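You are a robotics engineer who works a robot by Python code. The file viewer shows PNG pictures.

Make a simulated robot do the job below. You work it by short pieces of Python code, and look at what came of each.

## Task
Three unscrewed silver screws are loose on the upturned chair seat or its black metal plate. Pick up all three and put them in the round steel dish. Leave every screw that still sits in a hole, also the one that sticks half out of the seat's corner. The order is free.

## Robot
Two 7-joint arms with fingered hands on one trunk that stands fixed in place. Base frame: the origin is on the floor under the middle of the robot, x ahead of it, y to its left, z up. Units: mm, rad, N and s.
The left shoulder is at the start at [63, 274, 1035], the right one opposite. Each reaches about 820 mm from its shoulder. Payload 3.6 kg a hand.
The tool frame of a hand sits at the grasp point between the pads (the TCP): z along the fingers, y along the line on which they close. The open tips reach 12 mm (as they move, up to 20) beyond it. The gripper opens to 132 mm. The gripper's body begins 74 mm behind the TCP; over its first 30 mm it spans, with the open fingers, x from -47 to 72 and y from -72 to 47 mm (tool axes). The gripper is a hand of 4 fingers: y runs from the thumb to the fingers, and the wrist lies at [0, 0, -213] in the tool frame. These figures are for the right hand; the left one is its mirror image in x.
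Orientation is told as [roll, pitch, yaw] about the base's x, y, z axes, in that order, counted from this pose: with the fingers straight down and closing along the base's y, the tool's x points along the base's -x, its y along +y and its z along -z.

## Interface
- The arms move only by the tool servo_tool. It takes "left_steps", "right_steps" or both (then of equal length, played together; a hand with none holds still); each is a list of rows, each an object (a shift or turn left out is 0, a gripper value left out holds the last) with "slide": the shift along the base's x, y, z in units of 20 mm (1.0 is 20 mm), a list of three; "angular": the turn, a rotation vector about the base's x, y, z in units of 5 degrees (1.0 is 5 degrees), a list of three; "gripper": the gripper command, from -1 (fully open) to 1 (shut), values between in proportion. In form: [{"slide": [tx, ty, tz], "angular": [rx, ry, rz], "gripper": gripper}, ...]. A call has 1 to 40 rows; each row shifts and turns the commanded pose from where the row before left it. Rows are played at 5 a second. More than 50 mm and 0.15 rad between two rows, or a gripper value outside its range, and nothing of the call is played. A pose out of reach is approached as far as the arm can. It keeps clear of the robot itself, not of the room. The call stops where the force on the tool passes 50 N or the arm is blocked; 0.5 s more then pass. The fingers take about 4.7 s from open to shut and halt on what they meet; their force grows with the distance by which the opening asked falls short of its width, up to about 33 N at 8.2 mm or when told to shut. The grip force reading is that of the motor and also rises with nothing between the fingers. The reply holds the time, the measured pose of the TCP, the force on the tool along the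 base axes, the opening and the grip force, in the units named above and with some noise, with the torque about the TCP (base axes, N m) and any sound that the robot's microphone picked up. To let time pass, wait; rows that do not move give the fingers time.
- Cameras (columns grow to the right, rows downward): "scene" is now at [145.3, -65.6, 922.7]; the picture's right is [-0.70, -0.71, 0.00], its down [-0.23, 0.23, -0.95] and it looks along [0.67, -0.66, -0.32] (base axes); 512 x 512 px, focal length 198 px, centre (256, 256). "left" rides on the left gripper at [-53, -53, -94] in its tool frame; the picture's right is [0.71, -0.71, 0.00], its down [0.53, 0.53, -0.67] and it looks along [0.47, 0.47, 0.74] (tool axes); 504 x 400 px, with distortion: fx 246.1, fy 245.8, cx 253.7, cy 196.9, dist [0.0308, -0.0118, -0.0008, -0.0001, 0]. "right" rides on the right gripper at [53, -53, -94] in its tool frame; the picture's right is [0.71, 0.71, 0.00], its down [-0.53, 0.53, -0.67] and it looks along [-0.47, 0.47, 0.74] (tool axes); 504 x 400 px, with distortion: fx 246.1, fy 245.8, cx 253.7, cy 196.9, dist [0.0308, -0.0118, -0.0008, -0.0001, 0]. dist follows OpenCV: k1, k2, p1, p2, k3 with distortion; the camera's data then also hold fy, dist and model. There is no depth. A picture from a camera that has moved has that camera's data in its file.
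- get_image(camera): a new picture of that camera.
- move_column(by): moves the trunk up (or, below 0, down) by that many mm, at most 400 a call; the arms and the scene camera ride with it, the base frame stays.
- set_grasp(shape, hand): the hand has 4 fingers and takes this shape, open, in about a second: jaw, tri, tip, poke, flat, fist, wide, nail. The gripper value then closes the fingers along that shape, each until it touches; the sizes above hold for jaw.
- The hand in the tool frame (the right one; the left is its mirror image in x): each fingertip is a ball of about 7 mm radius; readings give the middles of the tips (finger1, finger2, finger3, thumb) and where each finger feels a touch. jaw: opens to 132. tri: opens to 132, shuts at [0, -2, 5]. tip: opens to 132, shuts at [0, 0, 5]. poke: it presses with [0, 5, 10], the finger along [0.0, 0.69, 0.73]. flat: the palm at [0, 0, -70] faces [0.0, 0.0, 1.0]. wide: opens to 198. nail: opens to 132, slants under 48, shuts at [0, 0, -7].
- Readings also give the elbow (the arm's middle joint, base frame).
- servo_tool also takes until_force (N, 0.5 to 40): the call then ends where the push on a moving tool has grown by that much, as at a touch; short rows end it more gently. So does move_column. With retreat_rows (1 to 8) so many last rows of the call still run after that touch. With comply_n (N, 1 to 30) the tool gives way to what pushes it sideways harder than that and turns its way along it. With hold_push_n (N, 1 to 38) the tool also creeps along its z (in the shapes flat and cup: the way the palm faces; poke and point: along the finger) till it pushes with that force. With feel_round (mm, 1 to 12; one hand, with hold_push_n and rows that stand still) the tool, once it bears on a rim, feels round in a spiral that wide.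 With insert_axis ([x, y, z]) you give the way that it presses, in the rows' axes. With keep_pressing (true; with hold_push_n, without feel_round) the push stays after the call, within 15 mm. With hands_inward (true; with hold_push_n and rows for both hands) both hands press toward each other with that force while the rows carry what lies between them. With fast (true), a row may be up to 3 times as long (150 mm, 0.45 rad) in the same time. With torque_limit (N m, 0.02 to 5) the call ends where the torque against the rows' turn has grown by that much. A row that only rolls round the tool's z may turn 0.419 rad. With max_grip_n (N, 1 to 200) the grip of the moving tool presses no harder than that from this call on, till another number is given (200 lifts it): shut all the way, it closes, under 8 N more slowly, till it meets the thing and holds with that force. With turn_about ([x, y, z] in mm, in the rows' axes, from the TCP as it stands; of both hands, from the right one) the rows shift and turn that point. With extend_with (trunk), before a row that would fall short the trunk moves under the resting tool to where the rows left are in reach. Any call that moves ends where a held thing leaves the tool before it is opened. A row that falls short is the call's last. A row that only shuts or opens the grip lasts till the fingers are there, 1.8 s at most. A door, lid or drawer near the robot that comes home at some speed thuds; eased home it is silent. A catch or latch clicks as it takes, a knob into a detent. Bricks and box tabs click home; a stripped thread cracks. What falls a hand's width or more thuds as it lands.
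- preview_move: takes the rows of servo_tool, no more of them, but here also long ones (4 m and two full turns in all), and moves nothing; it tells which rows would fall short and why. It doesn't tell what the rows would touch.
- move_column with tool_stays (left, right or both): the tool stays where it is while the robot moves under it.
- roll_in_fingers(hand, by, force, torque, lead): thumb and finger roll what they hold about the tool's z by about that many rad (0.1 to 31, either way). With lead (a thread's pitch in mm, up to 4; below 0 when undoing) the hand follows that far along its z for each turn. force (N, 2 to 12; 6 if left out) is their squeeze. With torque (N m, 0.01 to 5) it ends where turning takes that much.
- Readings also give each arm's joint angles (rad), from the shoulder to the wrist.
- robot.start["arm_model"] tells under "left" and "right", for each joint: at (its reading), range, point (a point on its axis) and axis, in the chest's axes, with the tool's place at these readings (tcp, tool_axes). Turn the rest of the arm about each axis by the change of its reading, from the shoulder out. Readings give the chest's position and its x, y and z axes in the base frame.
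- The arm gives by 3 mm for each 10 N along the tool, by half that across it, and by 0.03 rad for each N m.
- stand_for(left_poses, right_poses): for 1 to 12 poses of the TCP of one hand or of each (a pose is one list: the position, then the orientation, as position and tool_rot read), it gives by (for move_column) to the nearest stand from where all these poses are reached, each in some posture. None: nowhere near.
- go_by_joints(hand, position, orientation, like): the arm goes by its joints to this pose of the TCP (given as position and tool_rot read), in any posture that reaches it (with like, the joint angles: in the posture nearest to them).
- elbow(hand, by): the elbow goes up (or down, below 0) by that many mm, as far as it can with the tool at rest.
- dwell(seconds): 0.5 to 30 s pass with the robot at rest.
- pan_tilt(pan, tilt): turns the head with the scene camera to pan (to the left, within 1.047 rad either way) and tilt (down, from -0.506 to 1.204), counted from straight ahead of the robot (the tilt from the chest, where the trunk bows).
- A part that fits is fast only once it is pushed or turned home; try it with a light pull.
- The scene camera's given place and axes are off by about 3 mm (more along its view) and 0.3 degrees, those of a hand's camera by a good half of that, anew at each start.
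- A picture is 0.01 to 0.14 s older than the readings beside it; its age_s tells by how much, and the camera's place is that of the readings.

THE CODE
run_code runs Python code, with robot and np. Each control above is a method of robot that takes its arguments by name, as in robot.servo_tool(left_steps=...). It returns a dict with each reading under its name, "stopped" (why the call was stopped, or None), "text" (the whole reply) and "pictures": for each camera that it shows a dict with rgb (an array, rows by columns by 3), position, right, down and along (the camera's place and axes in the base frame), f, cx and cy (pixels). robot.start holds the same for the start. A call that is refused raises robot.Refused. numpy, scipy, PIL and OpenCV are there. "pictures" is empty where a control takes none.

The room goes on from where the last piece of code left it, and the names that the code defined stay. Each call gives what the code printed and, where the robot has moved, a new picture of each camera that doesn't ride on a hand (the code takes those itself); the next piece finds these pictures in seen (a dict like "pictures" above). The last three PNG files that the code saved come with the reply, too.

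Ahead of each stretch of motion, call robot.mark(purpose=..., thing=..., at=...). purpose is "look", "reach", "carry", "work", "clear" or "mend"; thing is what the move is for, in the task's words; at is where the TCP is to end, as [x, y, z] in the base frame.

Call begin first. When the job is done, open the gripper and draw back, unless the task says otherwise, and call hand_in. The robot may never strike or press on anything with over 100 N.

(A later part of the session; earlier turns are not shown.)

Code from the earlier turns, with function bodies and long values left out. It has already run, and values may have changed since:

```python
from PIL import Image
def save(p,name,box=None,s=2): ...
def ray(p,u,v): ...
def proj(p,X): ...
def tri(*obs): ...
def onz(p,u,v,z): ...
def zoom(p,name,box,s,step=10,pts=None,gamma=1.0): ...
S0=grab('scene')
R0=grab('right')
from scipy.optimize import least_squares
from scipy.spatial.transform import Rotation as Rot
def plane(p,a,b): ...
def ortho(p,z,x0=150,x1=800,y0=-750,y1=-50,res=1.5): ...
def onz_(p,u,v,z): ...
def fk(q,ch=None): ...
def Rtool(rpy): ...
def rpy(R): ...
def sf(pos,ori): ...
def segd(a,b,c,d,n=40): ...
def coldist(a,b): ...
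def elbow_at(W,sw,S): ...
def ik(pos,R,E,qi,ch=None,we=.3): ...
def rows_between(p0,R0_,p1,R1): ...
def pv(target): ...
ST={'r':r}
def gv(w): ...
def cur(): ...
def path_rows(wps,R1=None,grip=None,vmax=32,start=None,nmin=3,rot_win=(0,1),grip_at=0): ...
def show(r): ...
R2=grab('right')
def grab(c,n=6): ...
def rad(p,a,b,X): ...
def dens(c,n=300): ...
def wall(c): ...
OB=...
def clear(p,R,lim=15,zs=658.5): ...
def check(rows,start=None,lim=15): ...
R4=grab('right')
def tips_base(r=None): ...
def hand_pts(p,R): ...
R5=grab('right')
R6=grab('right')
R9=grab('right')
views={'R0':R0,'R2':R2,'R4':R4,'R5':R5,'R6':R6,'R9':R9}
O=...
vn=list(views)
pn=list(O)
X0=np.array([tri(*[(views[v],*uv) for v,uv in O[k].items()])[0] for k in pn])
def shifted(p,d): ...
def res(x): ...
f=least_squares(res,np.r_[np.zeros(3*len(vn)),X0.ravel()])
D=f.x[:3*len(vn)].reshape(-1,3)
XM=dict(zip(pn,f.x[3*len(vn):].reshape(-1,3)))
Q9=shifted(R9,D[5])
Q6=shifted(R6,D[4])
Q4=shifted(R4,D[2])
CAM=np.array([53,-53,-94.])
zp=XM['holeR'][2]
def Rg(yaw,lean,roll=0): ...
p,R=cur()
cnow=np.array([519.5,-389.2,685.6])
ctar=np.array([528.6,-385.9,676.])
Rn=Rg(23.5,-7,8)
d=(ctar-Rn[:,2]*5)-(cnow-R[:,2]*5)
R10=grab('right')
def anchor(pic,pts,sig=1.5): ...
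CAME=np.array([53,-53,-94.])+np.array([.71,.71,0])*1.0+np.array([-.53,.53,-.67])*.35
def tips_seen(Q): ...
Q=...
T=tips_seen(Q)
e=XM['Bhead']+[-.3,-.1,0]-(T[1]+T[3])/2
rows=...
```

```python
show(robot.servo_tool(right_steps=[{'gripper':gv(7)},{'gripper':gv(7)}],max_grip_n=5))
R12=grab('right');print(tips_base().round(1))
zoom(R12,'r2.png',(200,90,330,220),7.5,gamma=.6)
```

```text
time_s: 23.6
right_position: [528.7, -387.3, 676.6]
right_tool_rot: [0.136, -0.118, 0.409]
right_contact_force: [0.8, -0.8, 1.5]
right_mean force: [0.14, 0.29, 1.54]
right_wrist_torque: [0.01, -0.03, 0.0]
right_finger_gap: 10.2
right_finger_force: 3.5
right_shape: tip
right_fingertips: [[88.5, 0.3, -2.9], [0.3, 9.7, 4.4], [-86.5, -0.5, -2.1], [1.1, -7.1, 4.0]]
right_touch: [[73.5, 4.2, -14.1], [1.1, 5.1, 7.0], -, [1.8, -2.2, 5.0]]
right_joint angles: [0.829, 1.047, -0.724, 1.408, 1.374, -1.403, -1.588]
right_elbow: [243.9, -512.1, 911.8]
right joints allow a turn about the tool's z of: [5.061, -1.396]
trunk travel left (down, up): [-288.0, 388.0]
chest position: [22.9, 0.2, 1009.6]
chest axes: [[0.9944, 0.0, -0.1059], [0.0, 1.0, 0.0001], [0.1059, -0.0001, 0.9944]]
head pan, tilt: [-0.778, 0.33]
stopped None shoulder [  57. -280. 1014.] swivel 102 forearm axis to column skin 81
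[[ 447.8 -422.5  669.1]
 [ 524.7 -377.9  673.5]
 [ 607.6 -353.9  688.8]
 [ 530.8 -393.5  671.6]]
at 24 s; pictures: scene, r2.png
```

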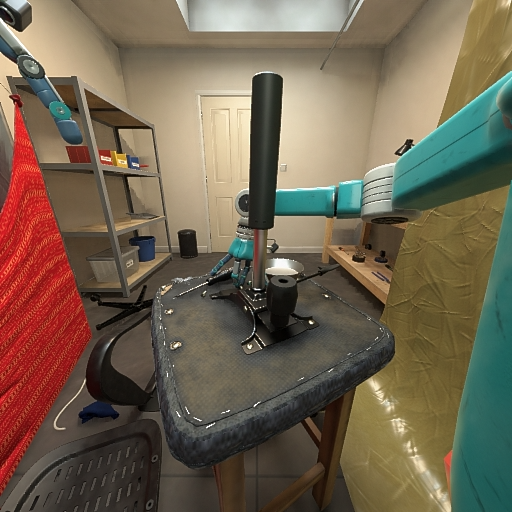

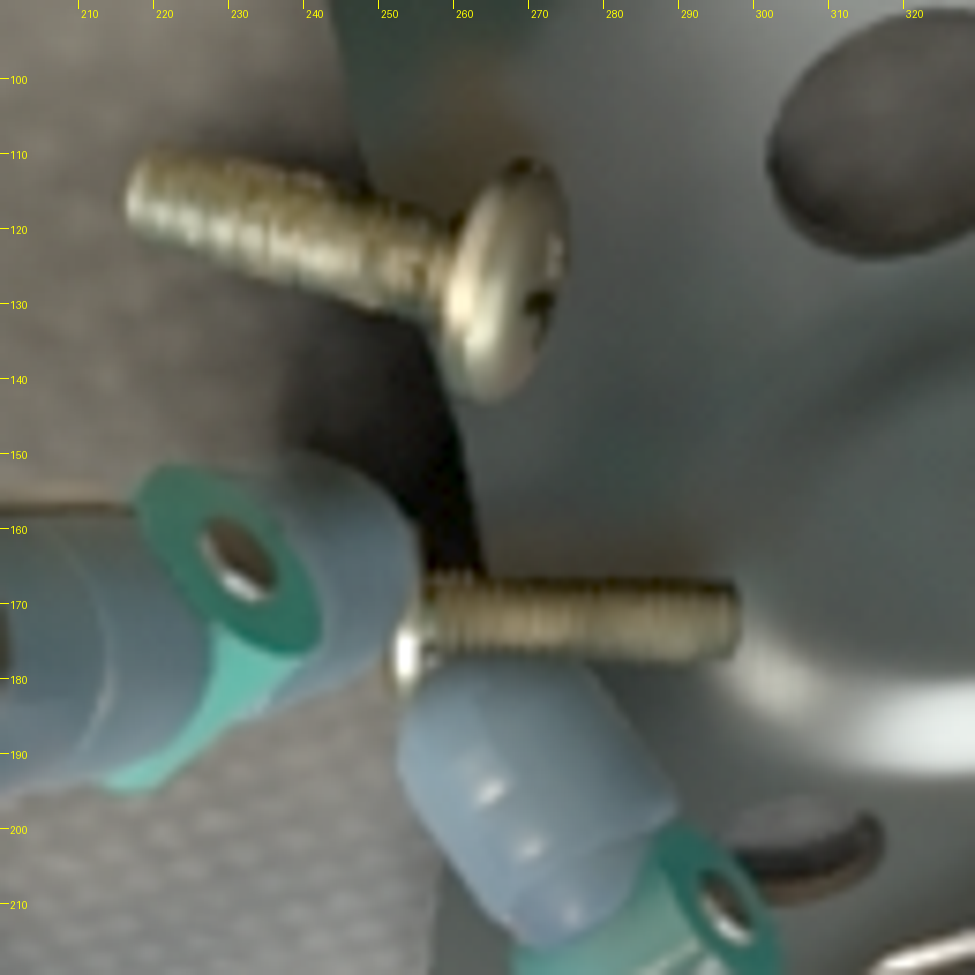

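```python
robot.mark(purpose='carry',thing='loose silver screw',at=[508,-538,705])
show(robot.servo_tool(right_steps=[{'slide':[0,y/20,d/20]} for y,d in ((-.3,2),(-.7,5),(-1,8),(-1,8),(-1,8),(-1,6))]))
R13=grab('right');print(tips_base().round(1))
zoom(R13,'r2.png',(200,90,330,220),7.5,gamma=.6);save(R13,'r.png')
```

```text
time_s: 25.0
right_position: [528.5, -390.4, 708.8]
right_tool_rot: [0.133, -0.12, 0.407]
right_contact_force: [-0.9, -0.8, 0.5]
right_wrist_torque: [0.01, 0.01, 0.01]
right_finger_gap: 6.4
right_finger_force: 0.0
right_shape: tip
right_fingertips: [[94.2, -0.1, -7.7], [0.2, 9.9, 5.2], [-93.4, -0.1, -5.9], [0.0, -9.9, 5.2]]
right_joint angles: [0.857, 1.087, -0.696, 1.445, 1.408, -1.459, -1.573]
right_elbow: [238.3, -519.2, 922.8]
right joints allow a turn about the tool's z of: [4.887, -1.396]
trunk travel left (down, up): [-287.0, 388.0]
chest position: [23.0, 0.3, 1009.6]
chest axes: [[0.9944, 0.0, -0.106], [0.0, 1.0, 0.0], [0.106, 0.0, 0.9944]]
head pan, tilt: [-0.778, 0.33]
stopped in row 6 (right hand): the held thing left the tool; the commanded pose is now the measured one
stopped stopped in row 6 (right hand): the held thing left the tool; the commanded pose is now the measured one shoulder [  58. -280. 1014.] swivel 103 forearm axis to column skin 87
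[[ 442.2 -428.8  705.1]
 [ 524.6 -380.7  705. ]
 [ 613.4 -354.8  725.8]
 [ 532.8 -398.5  702.4]]
at 25 s; pictures: scene, r2.png, r.png
```

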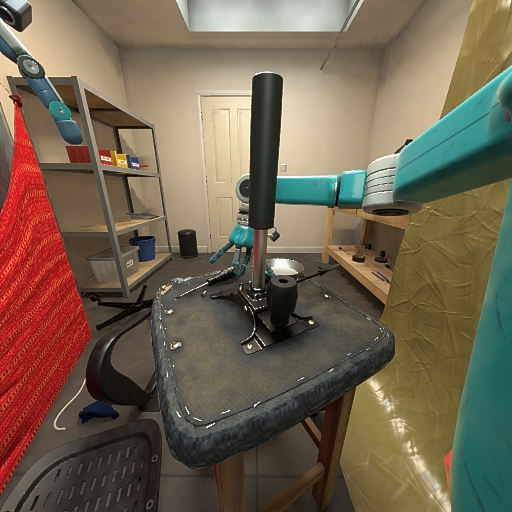

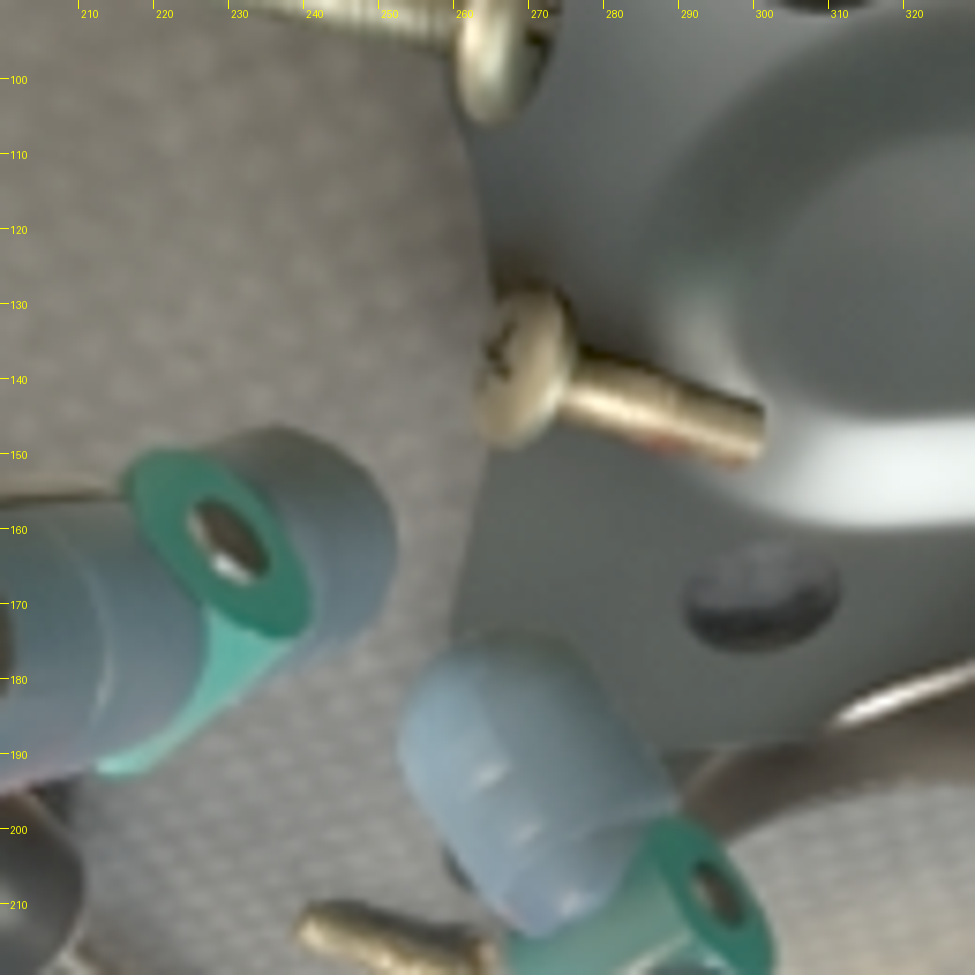

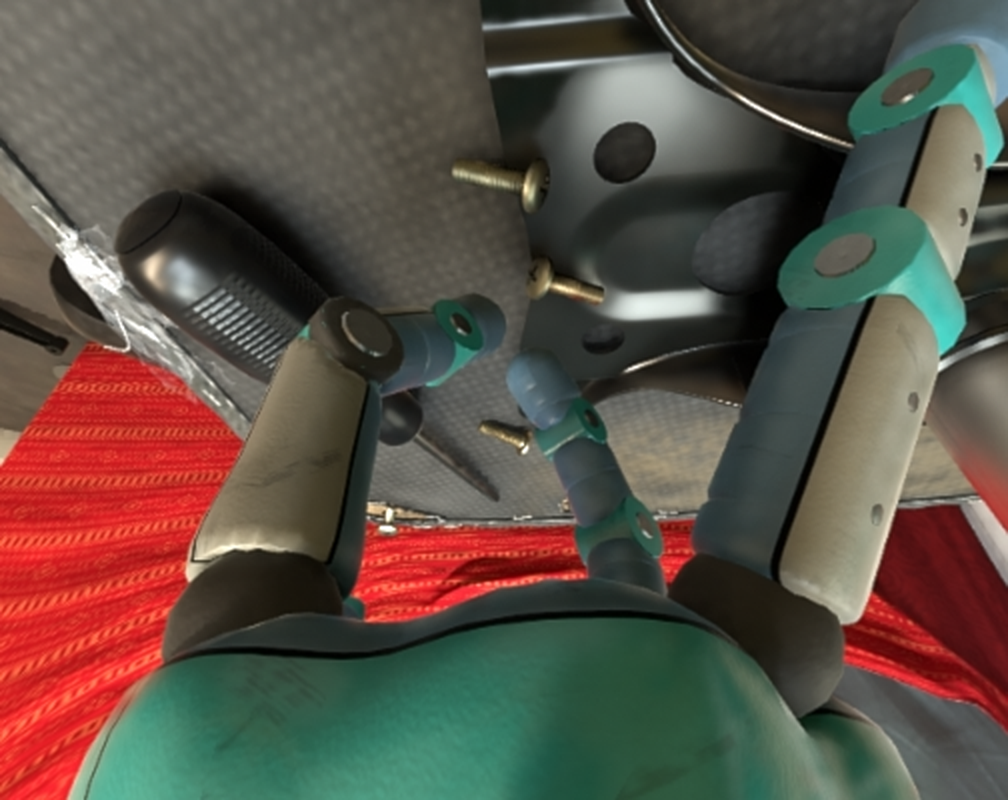

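```python
Q=anchor(R13,[(XM['holeR'],(312.3,76.2)),(XM['holeL'],(301.2,169.2)),(XM['Ahead'],(267,92.5)),(XM['Atip'],(227.5,85))]);Q13=Q
print('Bhead',onz(Q,269.7,138.5,672.2),'Btip',onz(Q,300.5,147,668),onz(Q,300.5,147,666))
print('driver tip now',onz(Q,249,249,670),'before',onz(Q4,240.5,275.5,670))
print('ferrule now',onz(Q,207,215.5,676),'before',onz(Q4,201,228.5,676))
print('butt now',onz(Q,75,113,676),'before',onz(Q4,87,96,676))
S13=grab('scene')
a=Image.fromarray(S0['rgb']).crop((150,245,290,315)).resize((980,490),Image.BICUBIC);b=Image.fromarray(S13['rgb']).crop((150,245,290,315)).resize((980,490),Image.BICUBIC)
im=Image.new('RGB',(980,980));im.paste(a,(0,0));im.paste(b,(0,490));im.save('s.png')
ortho(Q,666,470,630,-460,-270,5).save('o1.png')
```

```text
anchor shift [-0.3 -0.5  0.3] max res 1.8
Bhead [ 519.3 -384.   672.2] Btip [ 504.2 -367.2  668. ] [ 504.3 -365.4  666. ]
driver tip now [ 586.6 -249.   670. ] before [ 605.4 -224.5  670. ]
ferrule now [ 591.  -330.6  676. ] before [ 599.1 -324.   676. ]
butt now [ 605.9 -438.   676. ] before [ 599.1 -441.9  676. ]
at 25 s; pictures: s.png, o1.png
```

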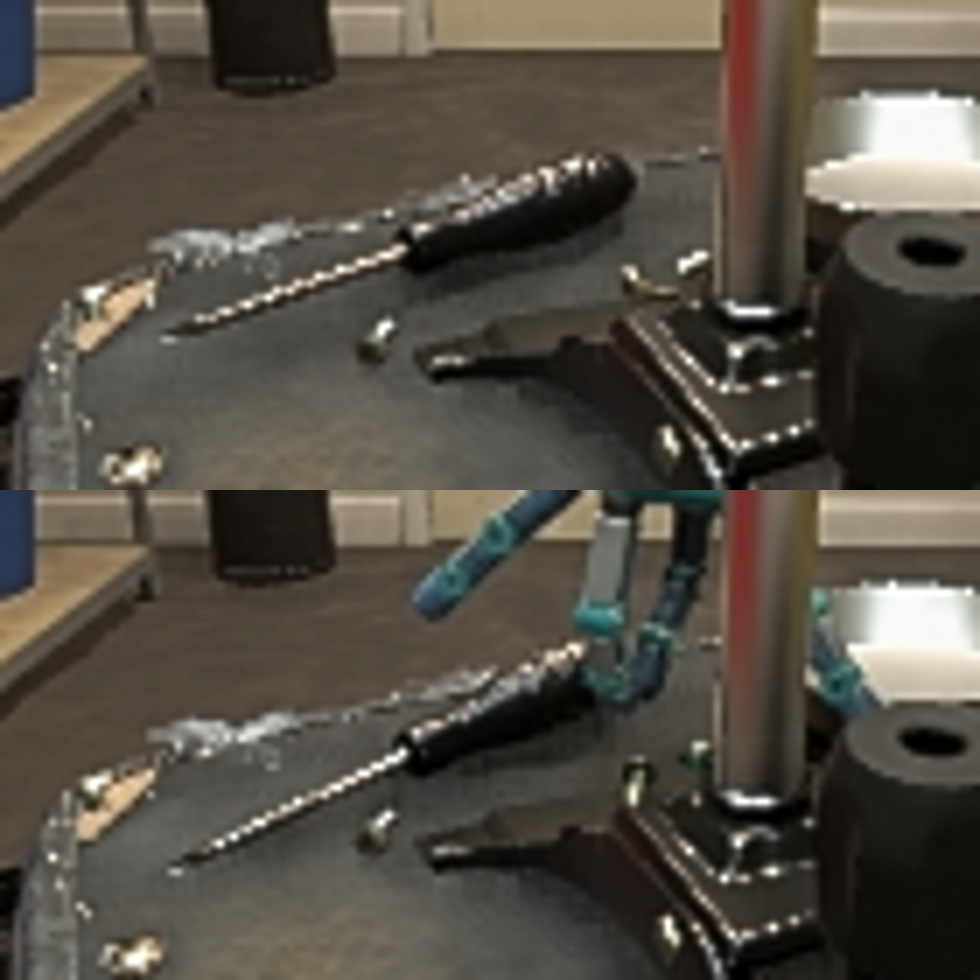

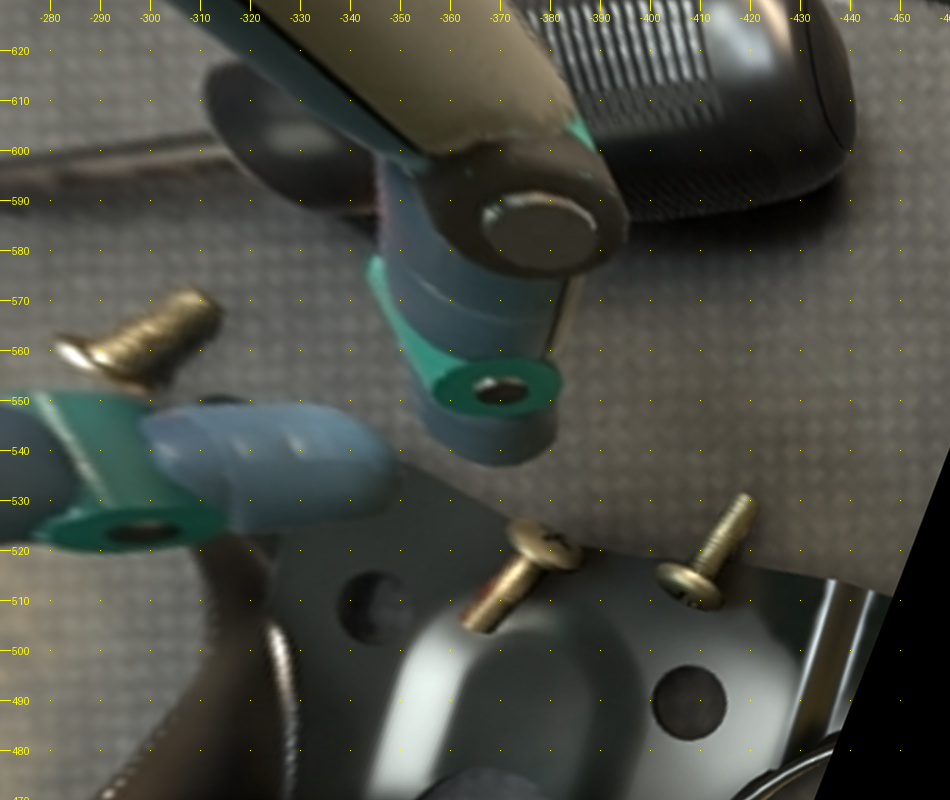

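```python
XM['Bhead']=np.array([519.3,-384,672.2]);XM['Btip']=np.array([504.2,-366.7,667.5])
OB['driver']=dens([(605,-428,678,16),(602,-408,677,17.5),(599,-383,675,17),(596,-355,673,10),(594,-338,672,11.5),(593,-328,671,3),(588,-232,662,3)],150)
robot.mark(purpose='mend',thing='loose silver screw on the plate',at=[519,-384,679])
show(robot.set_grasp(shape='jaw',hand='right'))
p,R=cur()
Rn=Rg(-4,0,0)
tar=np.array([519,-384,692.])
n=21
t=np.linspace(0,1,n+1);e=3*t**2-2*t**3
tz=np.clip((t-.45)/.55,0,1);ez=3*tz**2-2*tz**3
rv=Rot.from_matrix(Rn@R.T).as_rotvec();d=tar-p
rows=[{'slide':[d[0]*(e[i+1]-e[i])/20,d[1]*(e[i+1]-e[i])/20,d[2]*(ez[i+1]-ez[i])/20],'angular':(np.degrees(rv*(e[i+1]-e[i]))/5).tolist(),'gripper':gv(22)} for i in range(n)]
show(robot.servo_tool(right_steps=rows,max_grip_n=200,until_force=6))
R14=grab('right');T=tips_base();print(T.round(1))
zoom(R14,'r2.png',(190,90,330,230),7,gamma=.6,pts=proj(R14,T));save(R14,'r.png')
```

```text
time_s: 25.9
right_position: [528.3, -390.5, 708.6]
right_tool_rot: [0.135, -0.119, 0.408]
right_contact_force: [0.2, -0.5, 0.5]
right_wrist_torque: [-0.02, 0.01, -0.04]
right_finger_gap: 131.6
right_finger_force: 0.0
right_shape: jaw
right_fingertips: [[70.2, 0.0, 7.1], [0.6, 65.7, 7.2], [-70.2, -0.3, 7.7], [-0.3, -71.0, 5.9]]
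right_joint angles: [0.857, 1.087, -0.698, 1.445, 1.408, -1.459, -1.573]
right_elbow: [238.3, -519.2, 922.8]
trunk travel left (down, up): [-287.0, 388.0]
chest position: [23.0, 0.2, 1009.6]
chest axes: [[0.9944, 0.0, -0.106], [0.0, 1.0, 0.0001], [0.106, -0.0001, 0.9944]]
head pan, tilt: [-0.778, 0.33]
stopped None shoulder [  58. -280. 1014.] swivel 103 forearm axis to column skin 87
time_s: 30.4
right_position: [519.0, -383.8, 693.4]
right_tool_rot: [-0.002, 0.001, -0.065]
right_contact_force: [-0.7, 0.6, -0.6]
right_wrist_torque: [0.01, 0.03, -0.03]
right_finger_gap: 22.4
right_finger_force: 0.0
right_shape: jaw
right_fingertips: [[17.9, -0.3, 4.8], [-0.2, 17.9, 4.6], [-18.0, 0.0, 4.9], [0.0, -18.5, 5.4]]
right_joint angles: [0.894, 1.025, -0.766, 1.482, 1.251, -1.566, -0.974]
right_elbow: [258.2, -504.0, 917.2]
right joints allow a turn about the tool's z of: [4.189, -1.92]
trunk travel left (down, up): [-287.0, 388.0]
chest position: [23.0, 0.2, 1009.6]
chest axes: [[0.9944, 0.0, -0.1061], [0.0, 1.0, 0.0001], [0.1061, -0.0001, 0.9944]]
head pan, tilt: [-0.778, 0.33]
stopped None shoulder [  59. -280. 1014.] swivel 103 forearm axis to column skin 55
[[ 501.1 -382.9  688.6]
 [ 520.4 -366.   688.8]
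 [ 537.  -385.   688.5]
 [ 517.8 -402.3  688. ]]
at 30 s; pictures: scene, r2.png, r.png
```

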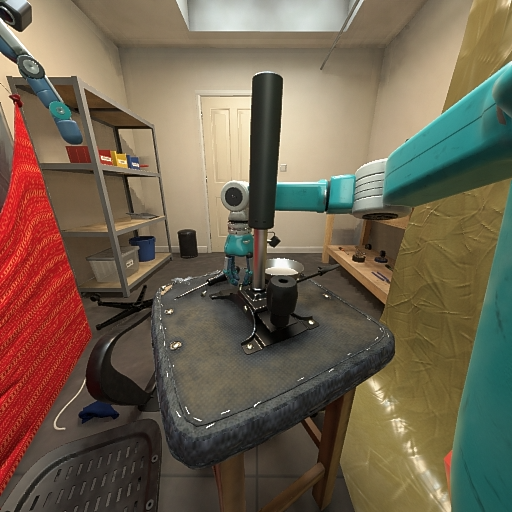

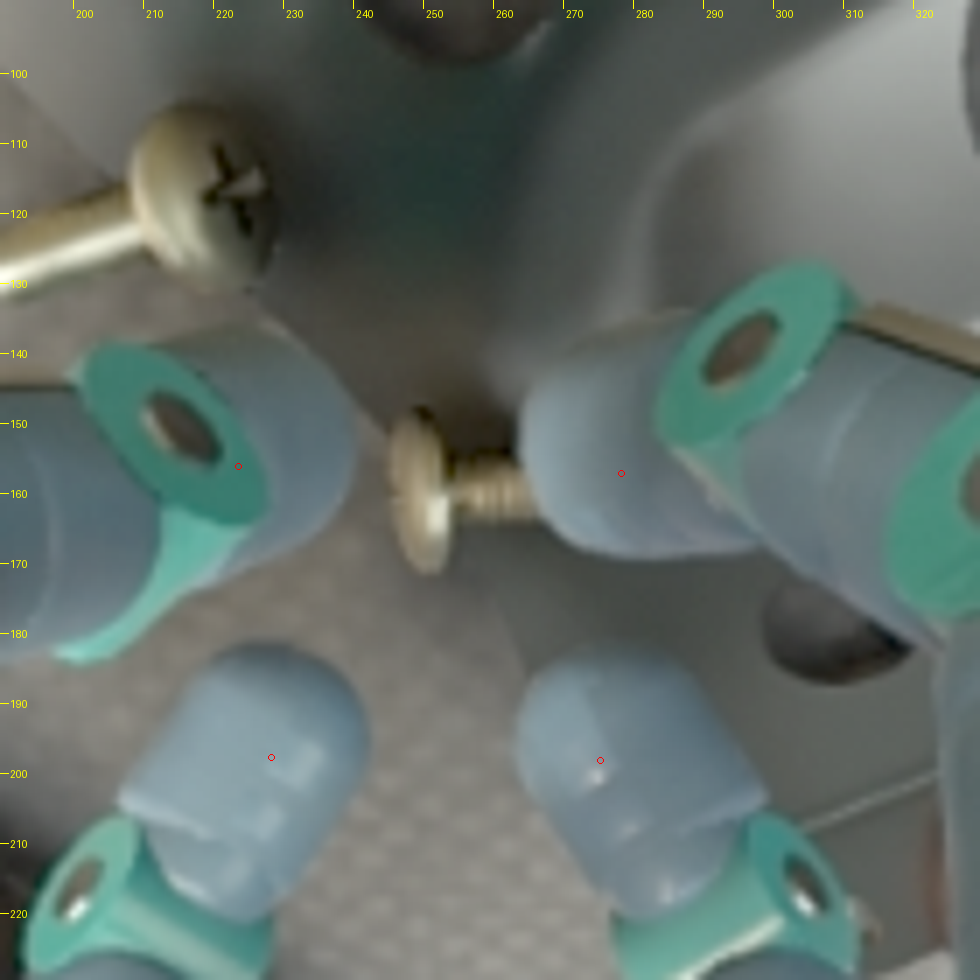

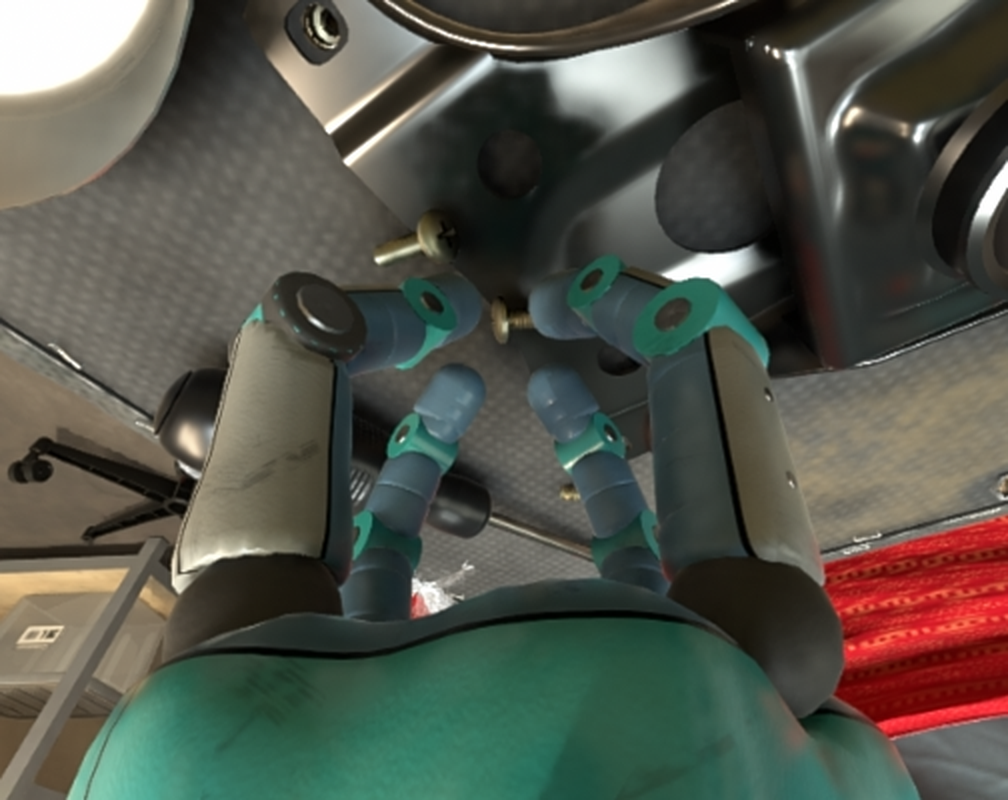

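```python
Q=anchor(R14,[(XM['holeR'],(255,82)),(XM['Ahead'],(218,117.7)),(XM['Atip'],(188,129)),(XM['holeL'],(310,179.3))]);Q14=Q
print('Bhead',tri((Q13,269.7,138.5),(Q14,250.3,159.5)),onz(Q14,250.3,159.5,672))
print('Ahead',tri((Q13,267,92.5),(Q14,218,117.7)))
T=tips_seen(Q);print(T.round(1),T.mean(0).round(1),proj(Q,T).round(1))
def screw_d(c,h,t):
    u=(t-h)/np.linalg.norm(t-h);v=c-h;s=v@u;r=np.linalg.norm(v-s*u)
    dh=np.hypot(max(abs(s)-1.5,0),max(r-6.3,0));ds=np.hypot(max(-s,s-22,0),max(r-2.9,0))
    return min(dh,ds)
out=[]
for yaw in (-4,0,4):
  for a in (15,15.5,16,17):
    for dx in np.arange(-3,2,.5):
      for dy in np.arange(-1,4,.5):
        if np.hypot(dx,dy)>2.3: continue
        c=XM['Bhead'][:2]+[dx,dy]
        B=[np.r_[c+a*np.array([np.cos(np.radians(yaw+k)),np.sin(np.radians(yaw+k))]),674.2] for k in (180,90,0,270)]
        dd=[min(screw_d(b,XM['Bhead'],XM['Btip']),screw_d(b,XM['Ahead'],XM['Atip']))-7 for b in B]
        out.append((min(dd),yaw,a,dx,dy,np.round(dd,1)))
out.sort(key=lambda x:-x[0]);print(*out[:6],sep='\n')
```

```text
anchor shift [ 0.4  1.  -0.6] max res 2.0
Bhead (array([ 519.2, -384.2,  672.2]), [0.2, 0.2]) [ 519.1 -384.2  672. ]
Ahead (array([ 511.8, -411.1,  671.3]), [0.2, 0.2])
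[[ 500.5 -382.7  686.8]
 [ 519.7 -365.7  687. ]
 [ 536.3 -384.8  686.7]
 [ 517.2 -402.1  686.2]] [ 518.4 -383.8  686.7] [[278.4 153.4]
 [275.5 194.9]
 [228.4 194.5]
 [223.8 152.5]]
(np.float64(2.0821109014078534), 4, 16, np.float64(0.0), np.float64(2.0), array([2.3, 2.1, 3.4, 2.2]))
(np.float64(2.002723425750835), 4, 16, np.float64(0.5), np.float64(1.5), array([2.2, 2.1, 3.9, 2. ]))
(np.float64(1.9165874882395997), 4, 17, np.float64(1.0), np.float64(2.0), array([2.3, 3.3, 5.4, 1.9]))
(np.float64(1.9129432803433222), 4, 16, np.float64(0.5), np.float64(2.0), array([1.9, 2.4, 3.9, 2.4]))
(np.float64(1.8744177165809113), 4, 16, np.float64(1.0), np.float64(1.0), array([2.1, 2.1, 4.4, 1.9]))
(np.float64(1.8435382946917613), 4, 17, np.float64(1.5), np.float64(1.5), array([2.2, 3.3, 5.9, 1.8]))
at 30 s; pictures: none, as the robot has not moved
```

```python
def descend(dxy,dz,Rn=None,grip=None,extra=4,uf=2):
    p,R=cur();rv=Rot.from_matrix((R if Rn is None else Rn)@R.T).as_rotvec()
    ds=[];rem=dz
    while rem>2.5:
        s=float(np.clip((rem-1)*.28,.8,min(4.5,1.5+1.2*len(ds))));ds.append(s);rem-=s
    ds+=[.65]*int(np.ceil((rem+extra)/.65))
    w=[.3,.4,.3]+[0]*len(ds)
    rows=[]
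    for i,s in enumerate(ds):
        row={'slide':[dxy[0]*w[i]/20,dxy[1]*w[i]/20,-s/20],'angular':(np.degrees(rv*w[i])/5).tolist()}
        if grip is not None: row['gripper']=grip
        rows.append(row)
    show(robot.servo_tool(right_steps=rows,until_force=uf))
e=np.array([519.5,-383])-T.mean(0)[:2]
descend(e,12.5,Rg(0,0,0),gv(18))
R15=grab('right');T=tips_base();print(T.round(1))
zoom(R15,'r2.png',(190,90,330,230),7,gamma=.6)
```

```text
time_s: 33.9
right_position: [519.3, -382.9, 678.8]
right_tool_rot: [-0.002, 0.002, -0.002]
right_contact_force: [0.3, 0.4, 0.5]
right_wrist_torque: [-0.02, 0.01, 0.0]
right_finger_gap: 18.7
right_finger_force: 0.0
right_shape: jaw
right_fingertips: [[15.7, 0.1, 5.0], [0.0, 15.2, 4.9], [-14.5, -0.5, 5.1], [0.3, -15.6, 4.9]]
right_touch: [-, [-1.1, 13.8, 12.8], -, -]
right_joint angles: [0.885, 1.009, -0.782, 1.454, 1.237, -1.539, -1.051]
right_elbow: [255.6, -501.7, 912.4]
right joints allow a turn about the tool's z of: [4.363, -1.92]
trunk travel left (down, up): [-288.0, 388.0]
chest position: [22.9, 0.3, 1009.6]
chest axes: [[0.9944, 0.0, -0.1059], [0.0, 1.0, 0.0], [0.1059, 0.0, 0.9944]]
head pan, tilt: [-0.778, 0.33]
stopped in row 15 (right hand): the force on the tool changed by as much as was asked; the commanded pose now lies on the row's line, as far along as the tool got
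stopped stopped in row 15 (right hand): the force on the tool changed by as much as was asked; the commanded pose now lies on the row's line, as far along as the tool got shoulder [  58. -280. 1014.] swivel 103 forearm axis to column skin 54
[[ 503.6 -382.8  673.8]
 [ 519.3 -367.7  673.9]
 [ 533.8 -383.4  673.7]
 [ 519.  -398.5  673.9]]
at 34 s; pictures: scene, r2.png
```

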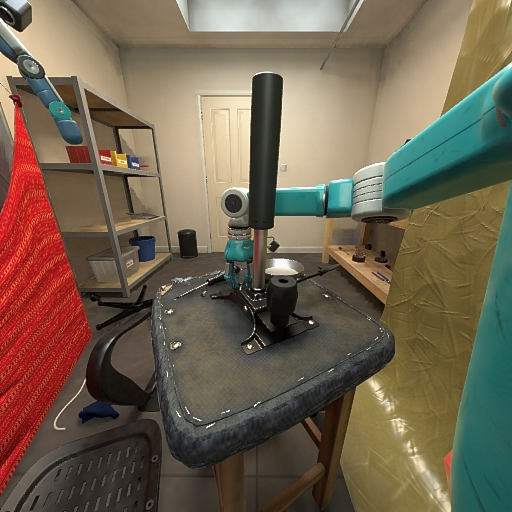

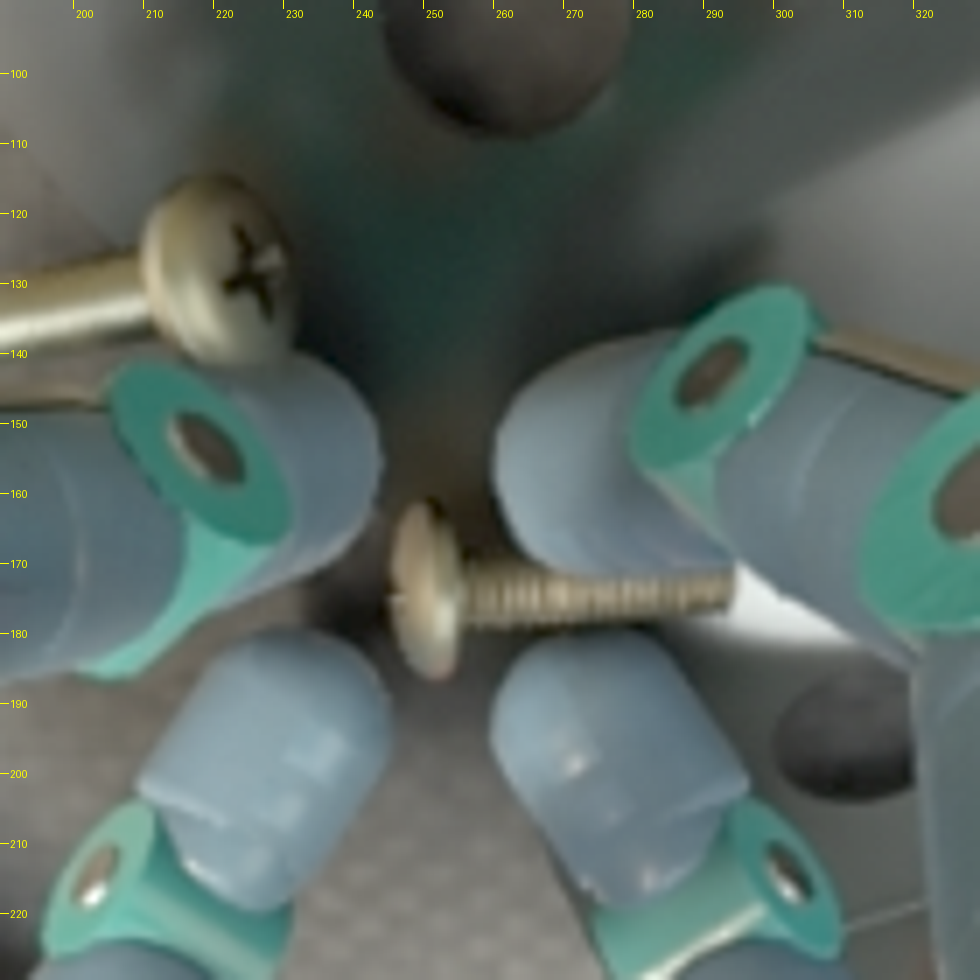

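```python
show(robot.servo_tool(right_steps=[{'gripper':1},{'gripper':1}],max_grip_n=4))
R16=grab('right');T=tips_base();print(T.round(1))
zoom(R16,'r2.png',(190,90,330,230),7,gamma=.6)
```

```text
time_s: 35.4
right_position: [519.2, -383.4, 678.9]
right_tool_rot: [-0.002, 0.004, -0.002]
right_contact_force: [0.1, -0.1, 1.2]
right_mean force: [0.13, 0.29, 1.87]
right_wrist_torque: [-0.01, 0.0, -0.02]
right_finger_gap: 7.0
right_finger_force: 3.0
right_shape: jaw
right_fingertips: [[9.2, -0.2, 4.9], [-1.5, 9.7, 4.3], [-7.7, 0.0, 4.2], [0.3, -8.4, 5.2]]
right_touch: [[7.2, 1.9, 7.3], [2.4, 7.1, 6.2], [-4.1, 1.8, 5.8], [1.2, -4.6, 4.8]]
right_joint angles: [0.885, 1.009, -0.782, 1.454, 1.239, -1.539, -1.051]
right_elbow: [254.2, -503.0, 913.4]
right joints allow a turn about the tool's z of: [4.363, -1.92]
trunk travel left (down, up): [-288.0, 388.0]
chest position: [22.9, 0.3, 1009.6]
chest axes: [[0.9944, 0.0, -0.1059], [0.0, 1.0, 0.0], [0.1059, 0.0, 0.9944]]
head pan, tilt: [-0.778, 0.33]
stopped None shoulder [  58. -280. 1014.] swivel 103 forearm axis to column skin 54
[[ 510.  -383.6  674. ]
 [ 520.7 -373.7  674.6]
 [ 526.9 -383.4  674.7]
 [ 518.9 -391.8  673.7]]
at 35 s; pictures: scene, r2.png
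```

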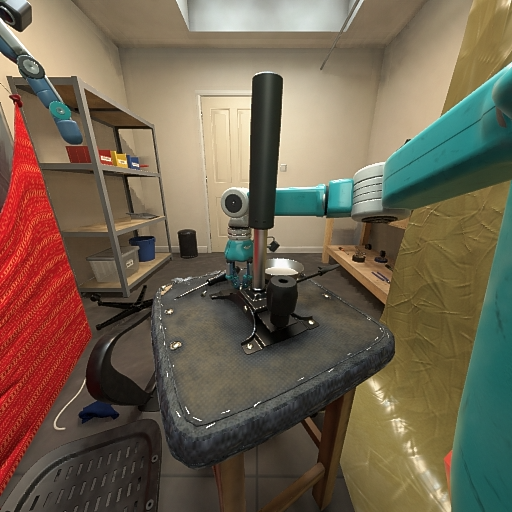

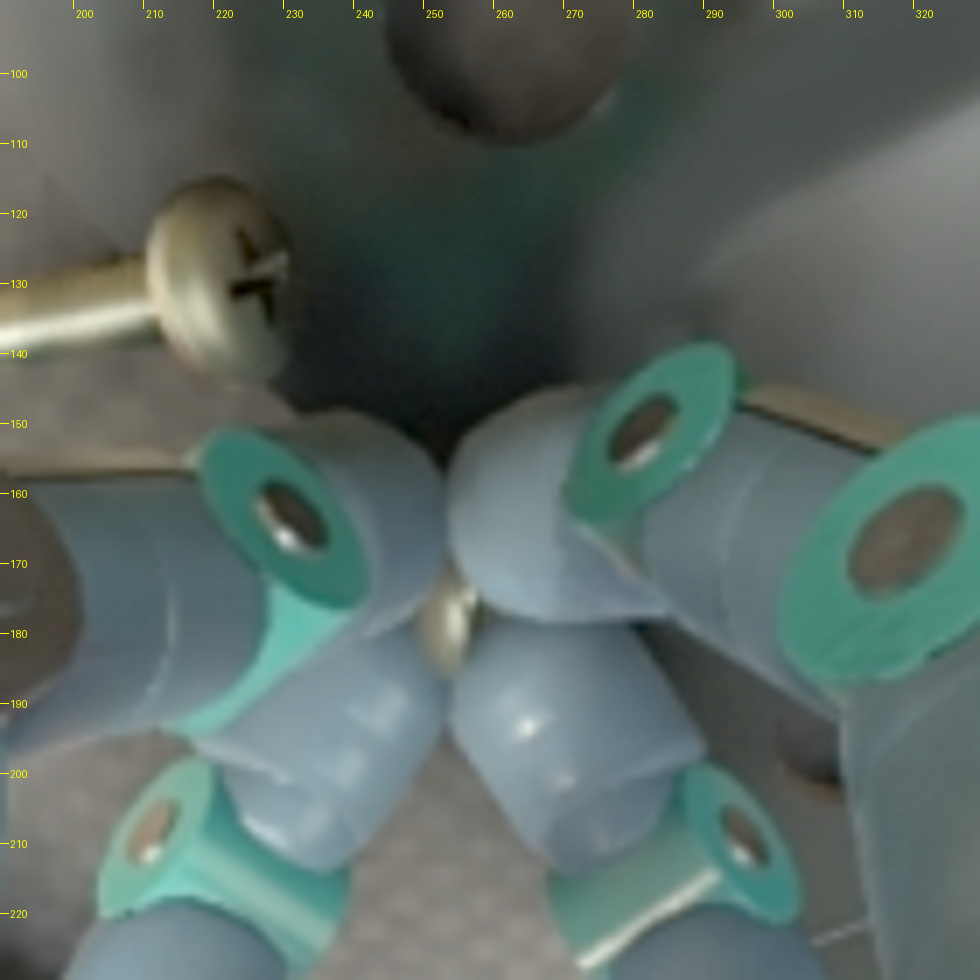

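```python
robot.mark(purpose='carry',thing='loose silver screw',at=[508,-535,690])
show(robot.servo_tool(right_steps=[{'slide':[0,0,d/20]} for d in (4,8,8)]))
R17=grab('right',2)
zoom(R17,'r2.png',(190,90,330,230),7,gamma=.6)
```

```text
time_s: 36.3
right_position: [521.0, -383.3, 698.3]
right_tool_rot: [-0.002, 0.002, -0.002]
right_contact_force: [-0.1, 0.2, -0.7]
right_wrist_torque: [-0.02, 0.0, 0.02]
right_finger_gap: 7.8
right_finger_force: 4.3
right_shape: jaw
right_fingertips: [[9.2, -0.2, 4.9], [-1.5, 9.7, 4.3], [-7.5, -0.4, 3.8], [-0.2, -8.6, 4.1]]
right_touch: [[6.1, 2.8, 6.1], [2.3, 6.3, 6.0], [-4.7, 1.2, 5.6], [0.8, -4.3, 4.2]]
right_joint angles: [0.906, 1.028, -0.766, 1.48, 1.258, -1.576, -1.038]
right_elbow: [256.5, -505.5, 918.6]
right joints allow a turn about the tool's z of: [4.363, -1.92]
trunk travel left (down, up): [-288.0, 388.0]
chest position: [23.0, 0.3, 1009.7]
chest axes: [[0.9944, 0.0, -0.106], [0.0, 1.0, 0.0], [0.106, 0.0, 0.9944]]
head pan, tilt: [-0.778, 0.33]
stopped None shoulder [  59. -280. 1015.] swivel 103 forearm axis to column skin 56
at 36 s; pictures: scene, r2.png
```

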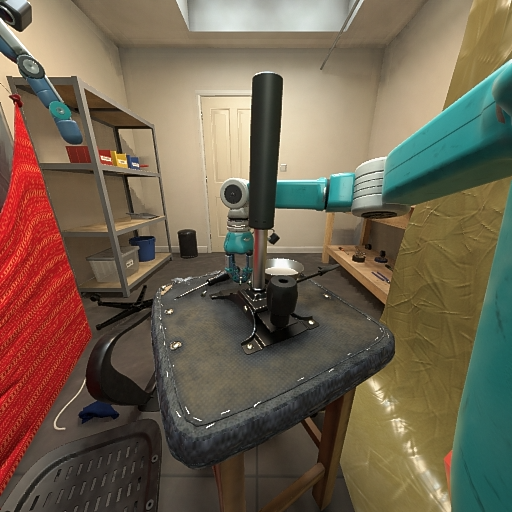

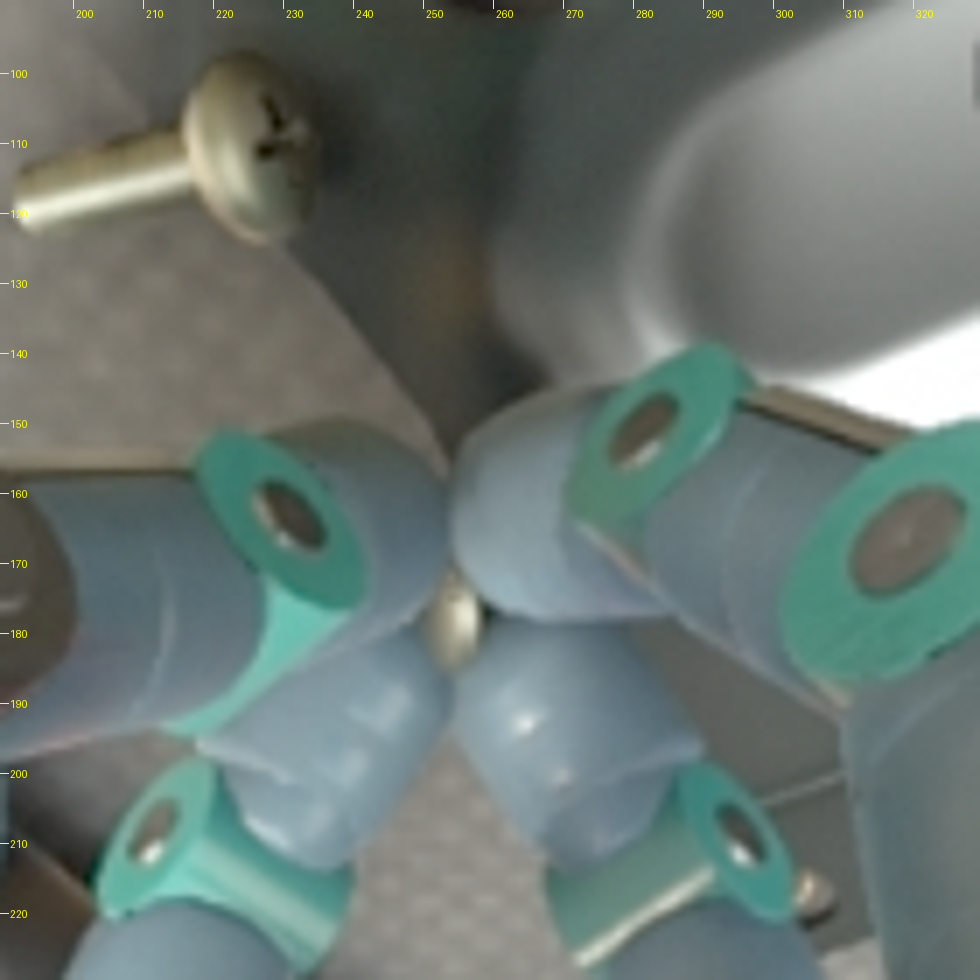

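```python
robot.mark(purpose='carry',thing='loose silver screw',at=[510,-547,683])
rows=path_rows([[520,-405,728],[515,-465,744],[511,-530,722],[510,-547,683]],R1=Rg(12,0,0),vmax=26)
print(len(rows),check(rows,lim=0)[0])
show(robot.servo_tool(right_steps=rows))
R18=grab('right',2);save(R18,'r.png');save(grab('scene',2),'s.png',(200,190,360,320),6)
```

```text
13 [ 510. -547.  683.]
time_s: 39.4
right_position: [509.4, -546.0, 682.2]
right_tool_rot: [0.003, -0.003, 0.209]
right_contact_force: [-0.3, -0.1, 0.2]
right_wrist_torque: [0.02, 0.01, 0.0]
right_finger_gap: 6.3
right_finger_force: 3.8
right_shape: jaw
right_fingertips: [[9.2, -0.2, 4.9], [-1.5, 9.7, 4.3], [-9.2, 0.7, 5.7], [-0.3, -9.2, 4.9]]
right_touch: [[5.6, 2.2, 6.4], [1.7, 6.2, 6.7], [-4.0, 0.7, 5.8], [1.5, -4.4, 4.6]]
right_joint angles: [0.81, 1.169, -0.698, 1.143, 1.347, -1.457, -1.716]
right_elbow: [223.6, -535.8, 937.0]
right joints allow a turn about the tool's z of: [5.76, -1.222]
trunk travel left (down, up): [-288.0, 388.0]
chest position: [23.0, 0.2, 1009.6]
chest axes: [[0.9944, 0.0, -0.106], [0.0, 1.0, 0.0001], [0.106, -0.0001, 0.9944]]
head pan, tilt: [-0.778, 0.33]
stopped None shoulder [  57. -281. 1013.] swivel 97 forearm axis to column skin 174
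at 39 s; pictures: scene, r.png, s.png
```

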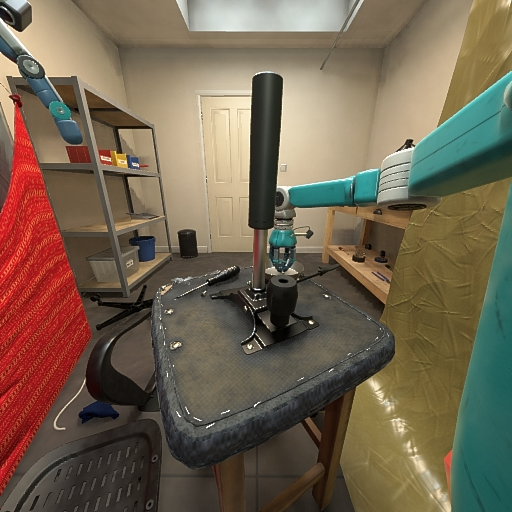

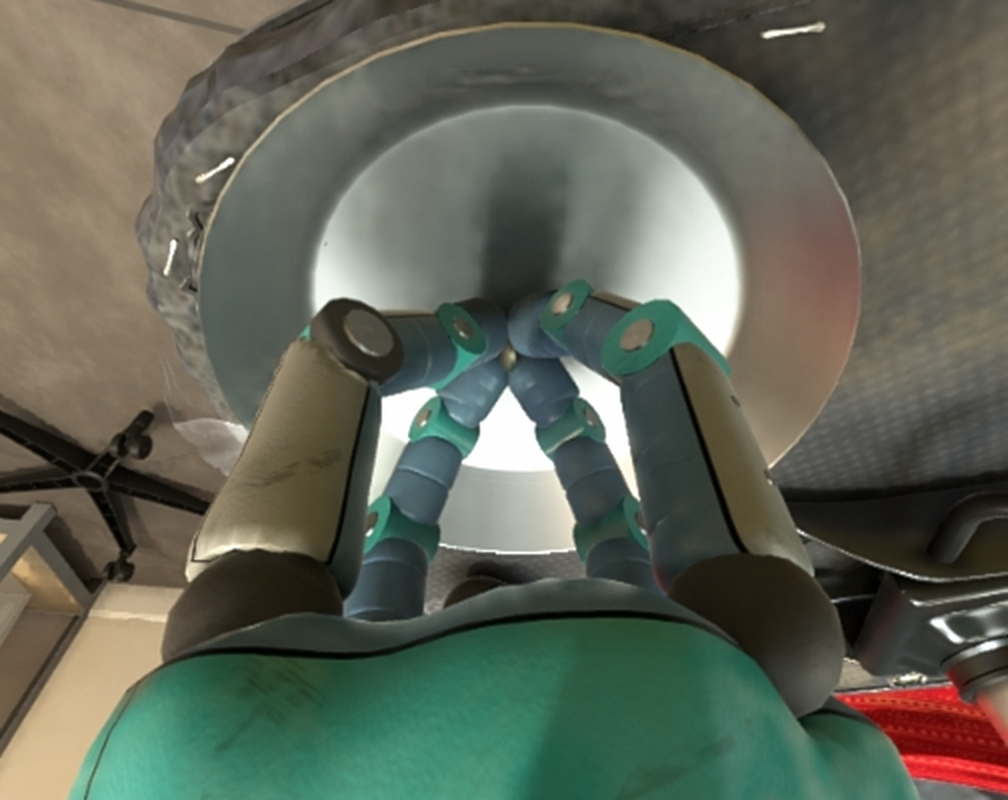

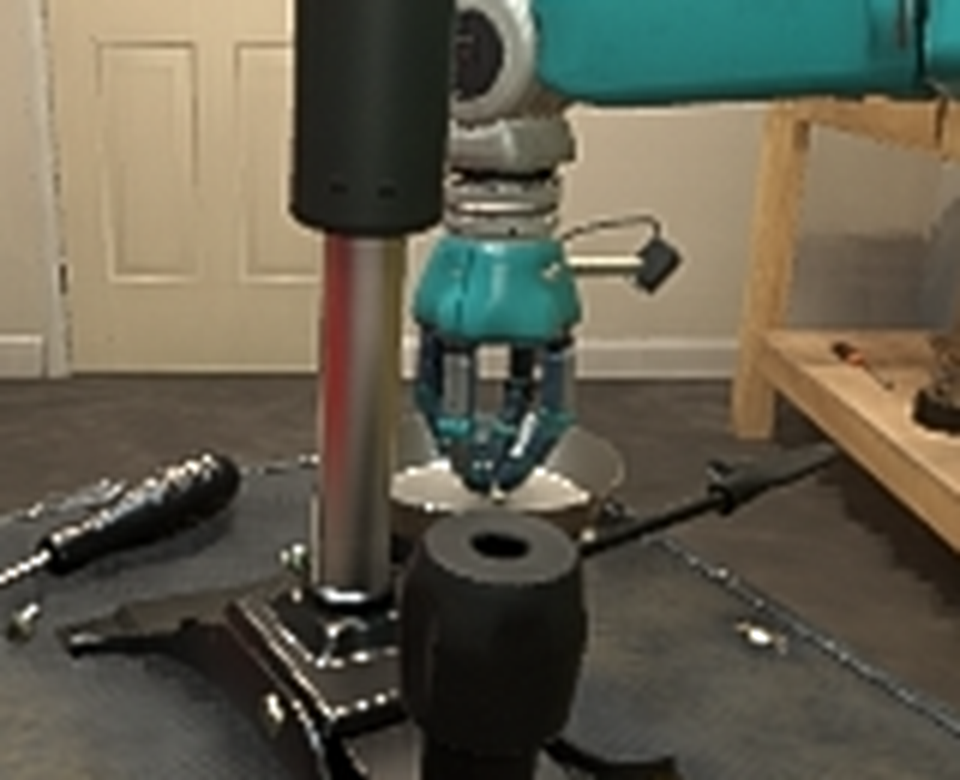

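```python
robot.mark(purpose='clear',thing='loose silver screw',at=[510,-547,683])
r=robot.servo_tool(right_steps=[{'gripper':gv(22)}]);show(r)
R19=grab('right',2);save(R19,'r.png')
if 'right_touch' not in r or not any(isinstance(t,(list,tuple)) for t in r['right_touch']):
    robot.mark(purpose='reach',thing='second loose silver screw',at=[512,-411,679])
    rows=path_rows([[510,-532,718],[511,-475,736],[512,-422,718],[512.3,-411,692]],R1=Rg(22.5,0,0),vmax=26)
    show(robot.servo_tool(right_steps=rows))
    R20=grab('right');T=tips_base();print(T.round(1))
    zoom(R20,'r2.png',(190,90,350,230),6.5,gamma=.6,pts=proj(R20,[XM['holeR'],XM['Ahead'],XM['Atip']]));save(R20,'r3.png')
```

```text
time_s: 40.5
right_position: [509.8, -547.8, 683.6]
right_tool_rot: [0.003, -0.003, 0.209]
right_contact_force: [-0.9, -0.3, 0.5]
right_mean force: [0.08, -0.08, -0.29]
right_wrist_torque: [-0.02, 0.0, -0.02]
right_finger_gap: 22.0
right_finger_force: 0.0
right_shape: jaw
right_fingertips: [[19.3, 0.7, 5.1], [-1.2, 17.7, 5.1], [-17.2, -0.7, 4.0], [0.2, -16.7, 5.1]]
right_joint angles: [0.81, 1.169, -0.698, 1.141, 1.347, -1.457, -1.717]
right_elbow: [223.6, -535.8, 937.0]
right joints allow a turn about the tool's z of: [5.76, -1.222]
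trunk travel left (down, up): [-288.0, 388.0]
chest position: [23.0, 0.2, 1009.6]
chest axes: [[0.9944, 0.0, -0.106], [0.0, 1.0, 0.0001], [0.106, -0.0001, 0.9944]]
head pan, tilt: [-0.778, 0.33]
stopped None shoulder [  57. -281. 1013.] swivel 97 forearm axis to column skin 174
time_s: 43.0
right_position: [511.9, -408.6, 691.3]
right_tool_rot: [-0.002, -0.001, 0.391]
right_contact_force: [-0.5, 0.6, -0.8]
right_wrist_torque: [-0.02, 0.01, -0.01]
right_finger_gap: 22.6
right_finger_force: 0.1
right_shape: jaw
right_fingertips: [[19.3, 0.7, 5.1], [0.6, 18.3, 5.1], [-17.2, -0.7, 4.0], [-0.8, -18.1, 4.6]]
right_joint angles: [0.867, 1.084, -0.766, 1.482, 1.281, -1.532, -1.478]
right_elbow: [246.2, -516.0, 926.9]
right joints allow a turn about the tool's z of: [4.712, -1.571]
trunk travel left (down, up): [-288.0, 388.0]
chest position: [23.0, 0.2, 1009.7]
chest axes: [[0.9944, 0.0, -0.106], [0.0, 1.0, 0.0001], [0.106, -0.0001, 0.9944]]
head pan, tilt: [-0.778, 0.33]
stopped None shoulder [  58. -280. 1014.] swivel 100 forearm axis to column skin 73
[[ 493.8 -415.3  686.2]
 [ 504.4 -391.9  686.2]
 [ 528.1 -402.7  687.3]
 [ 519.5 -425.   686.7]]
at 43 s; pictures: scene, r.png, r2.png, r3.png
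```

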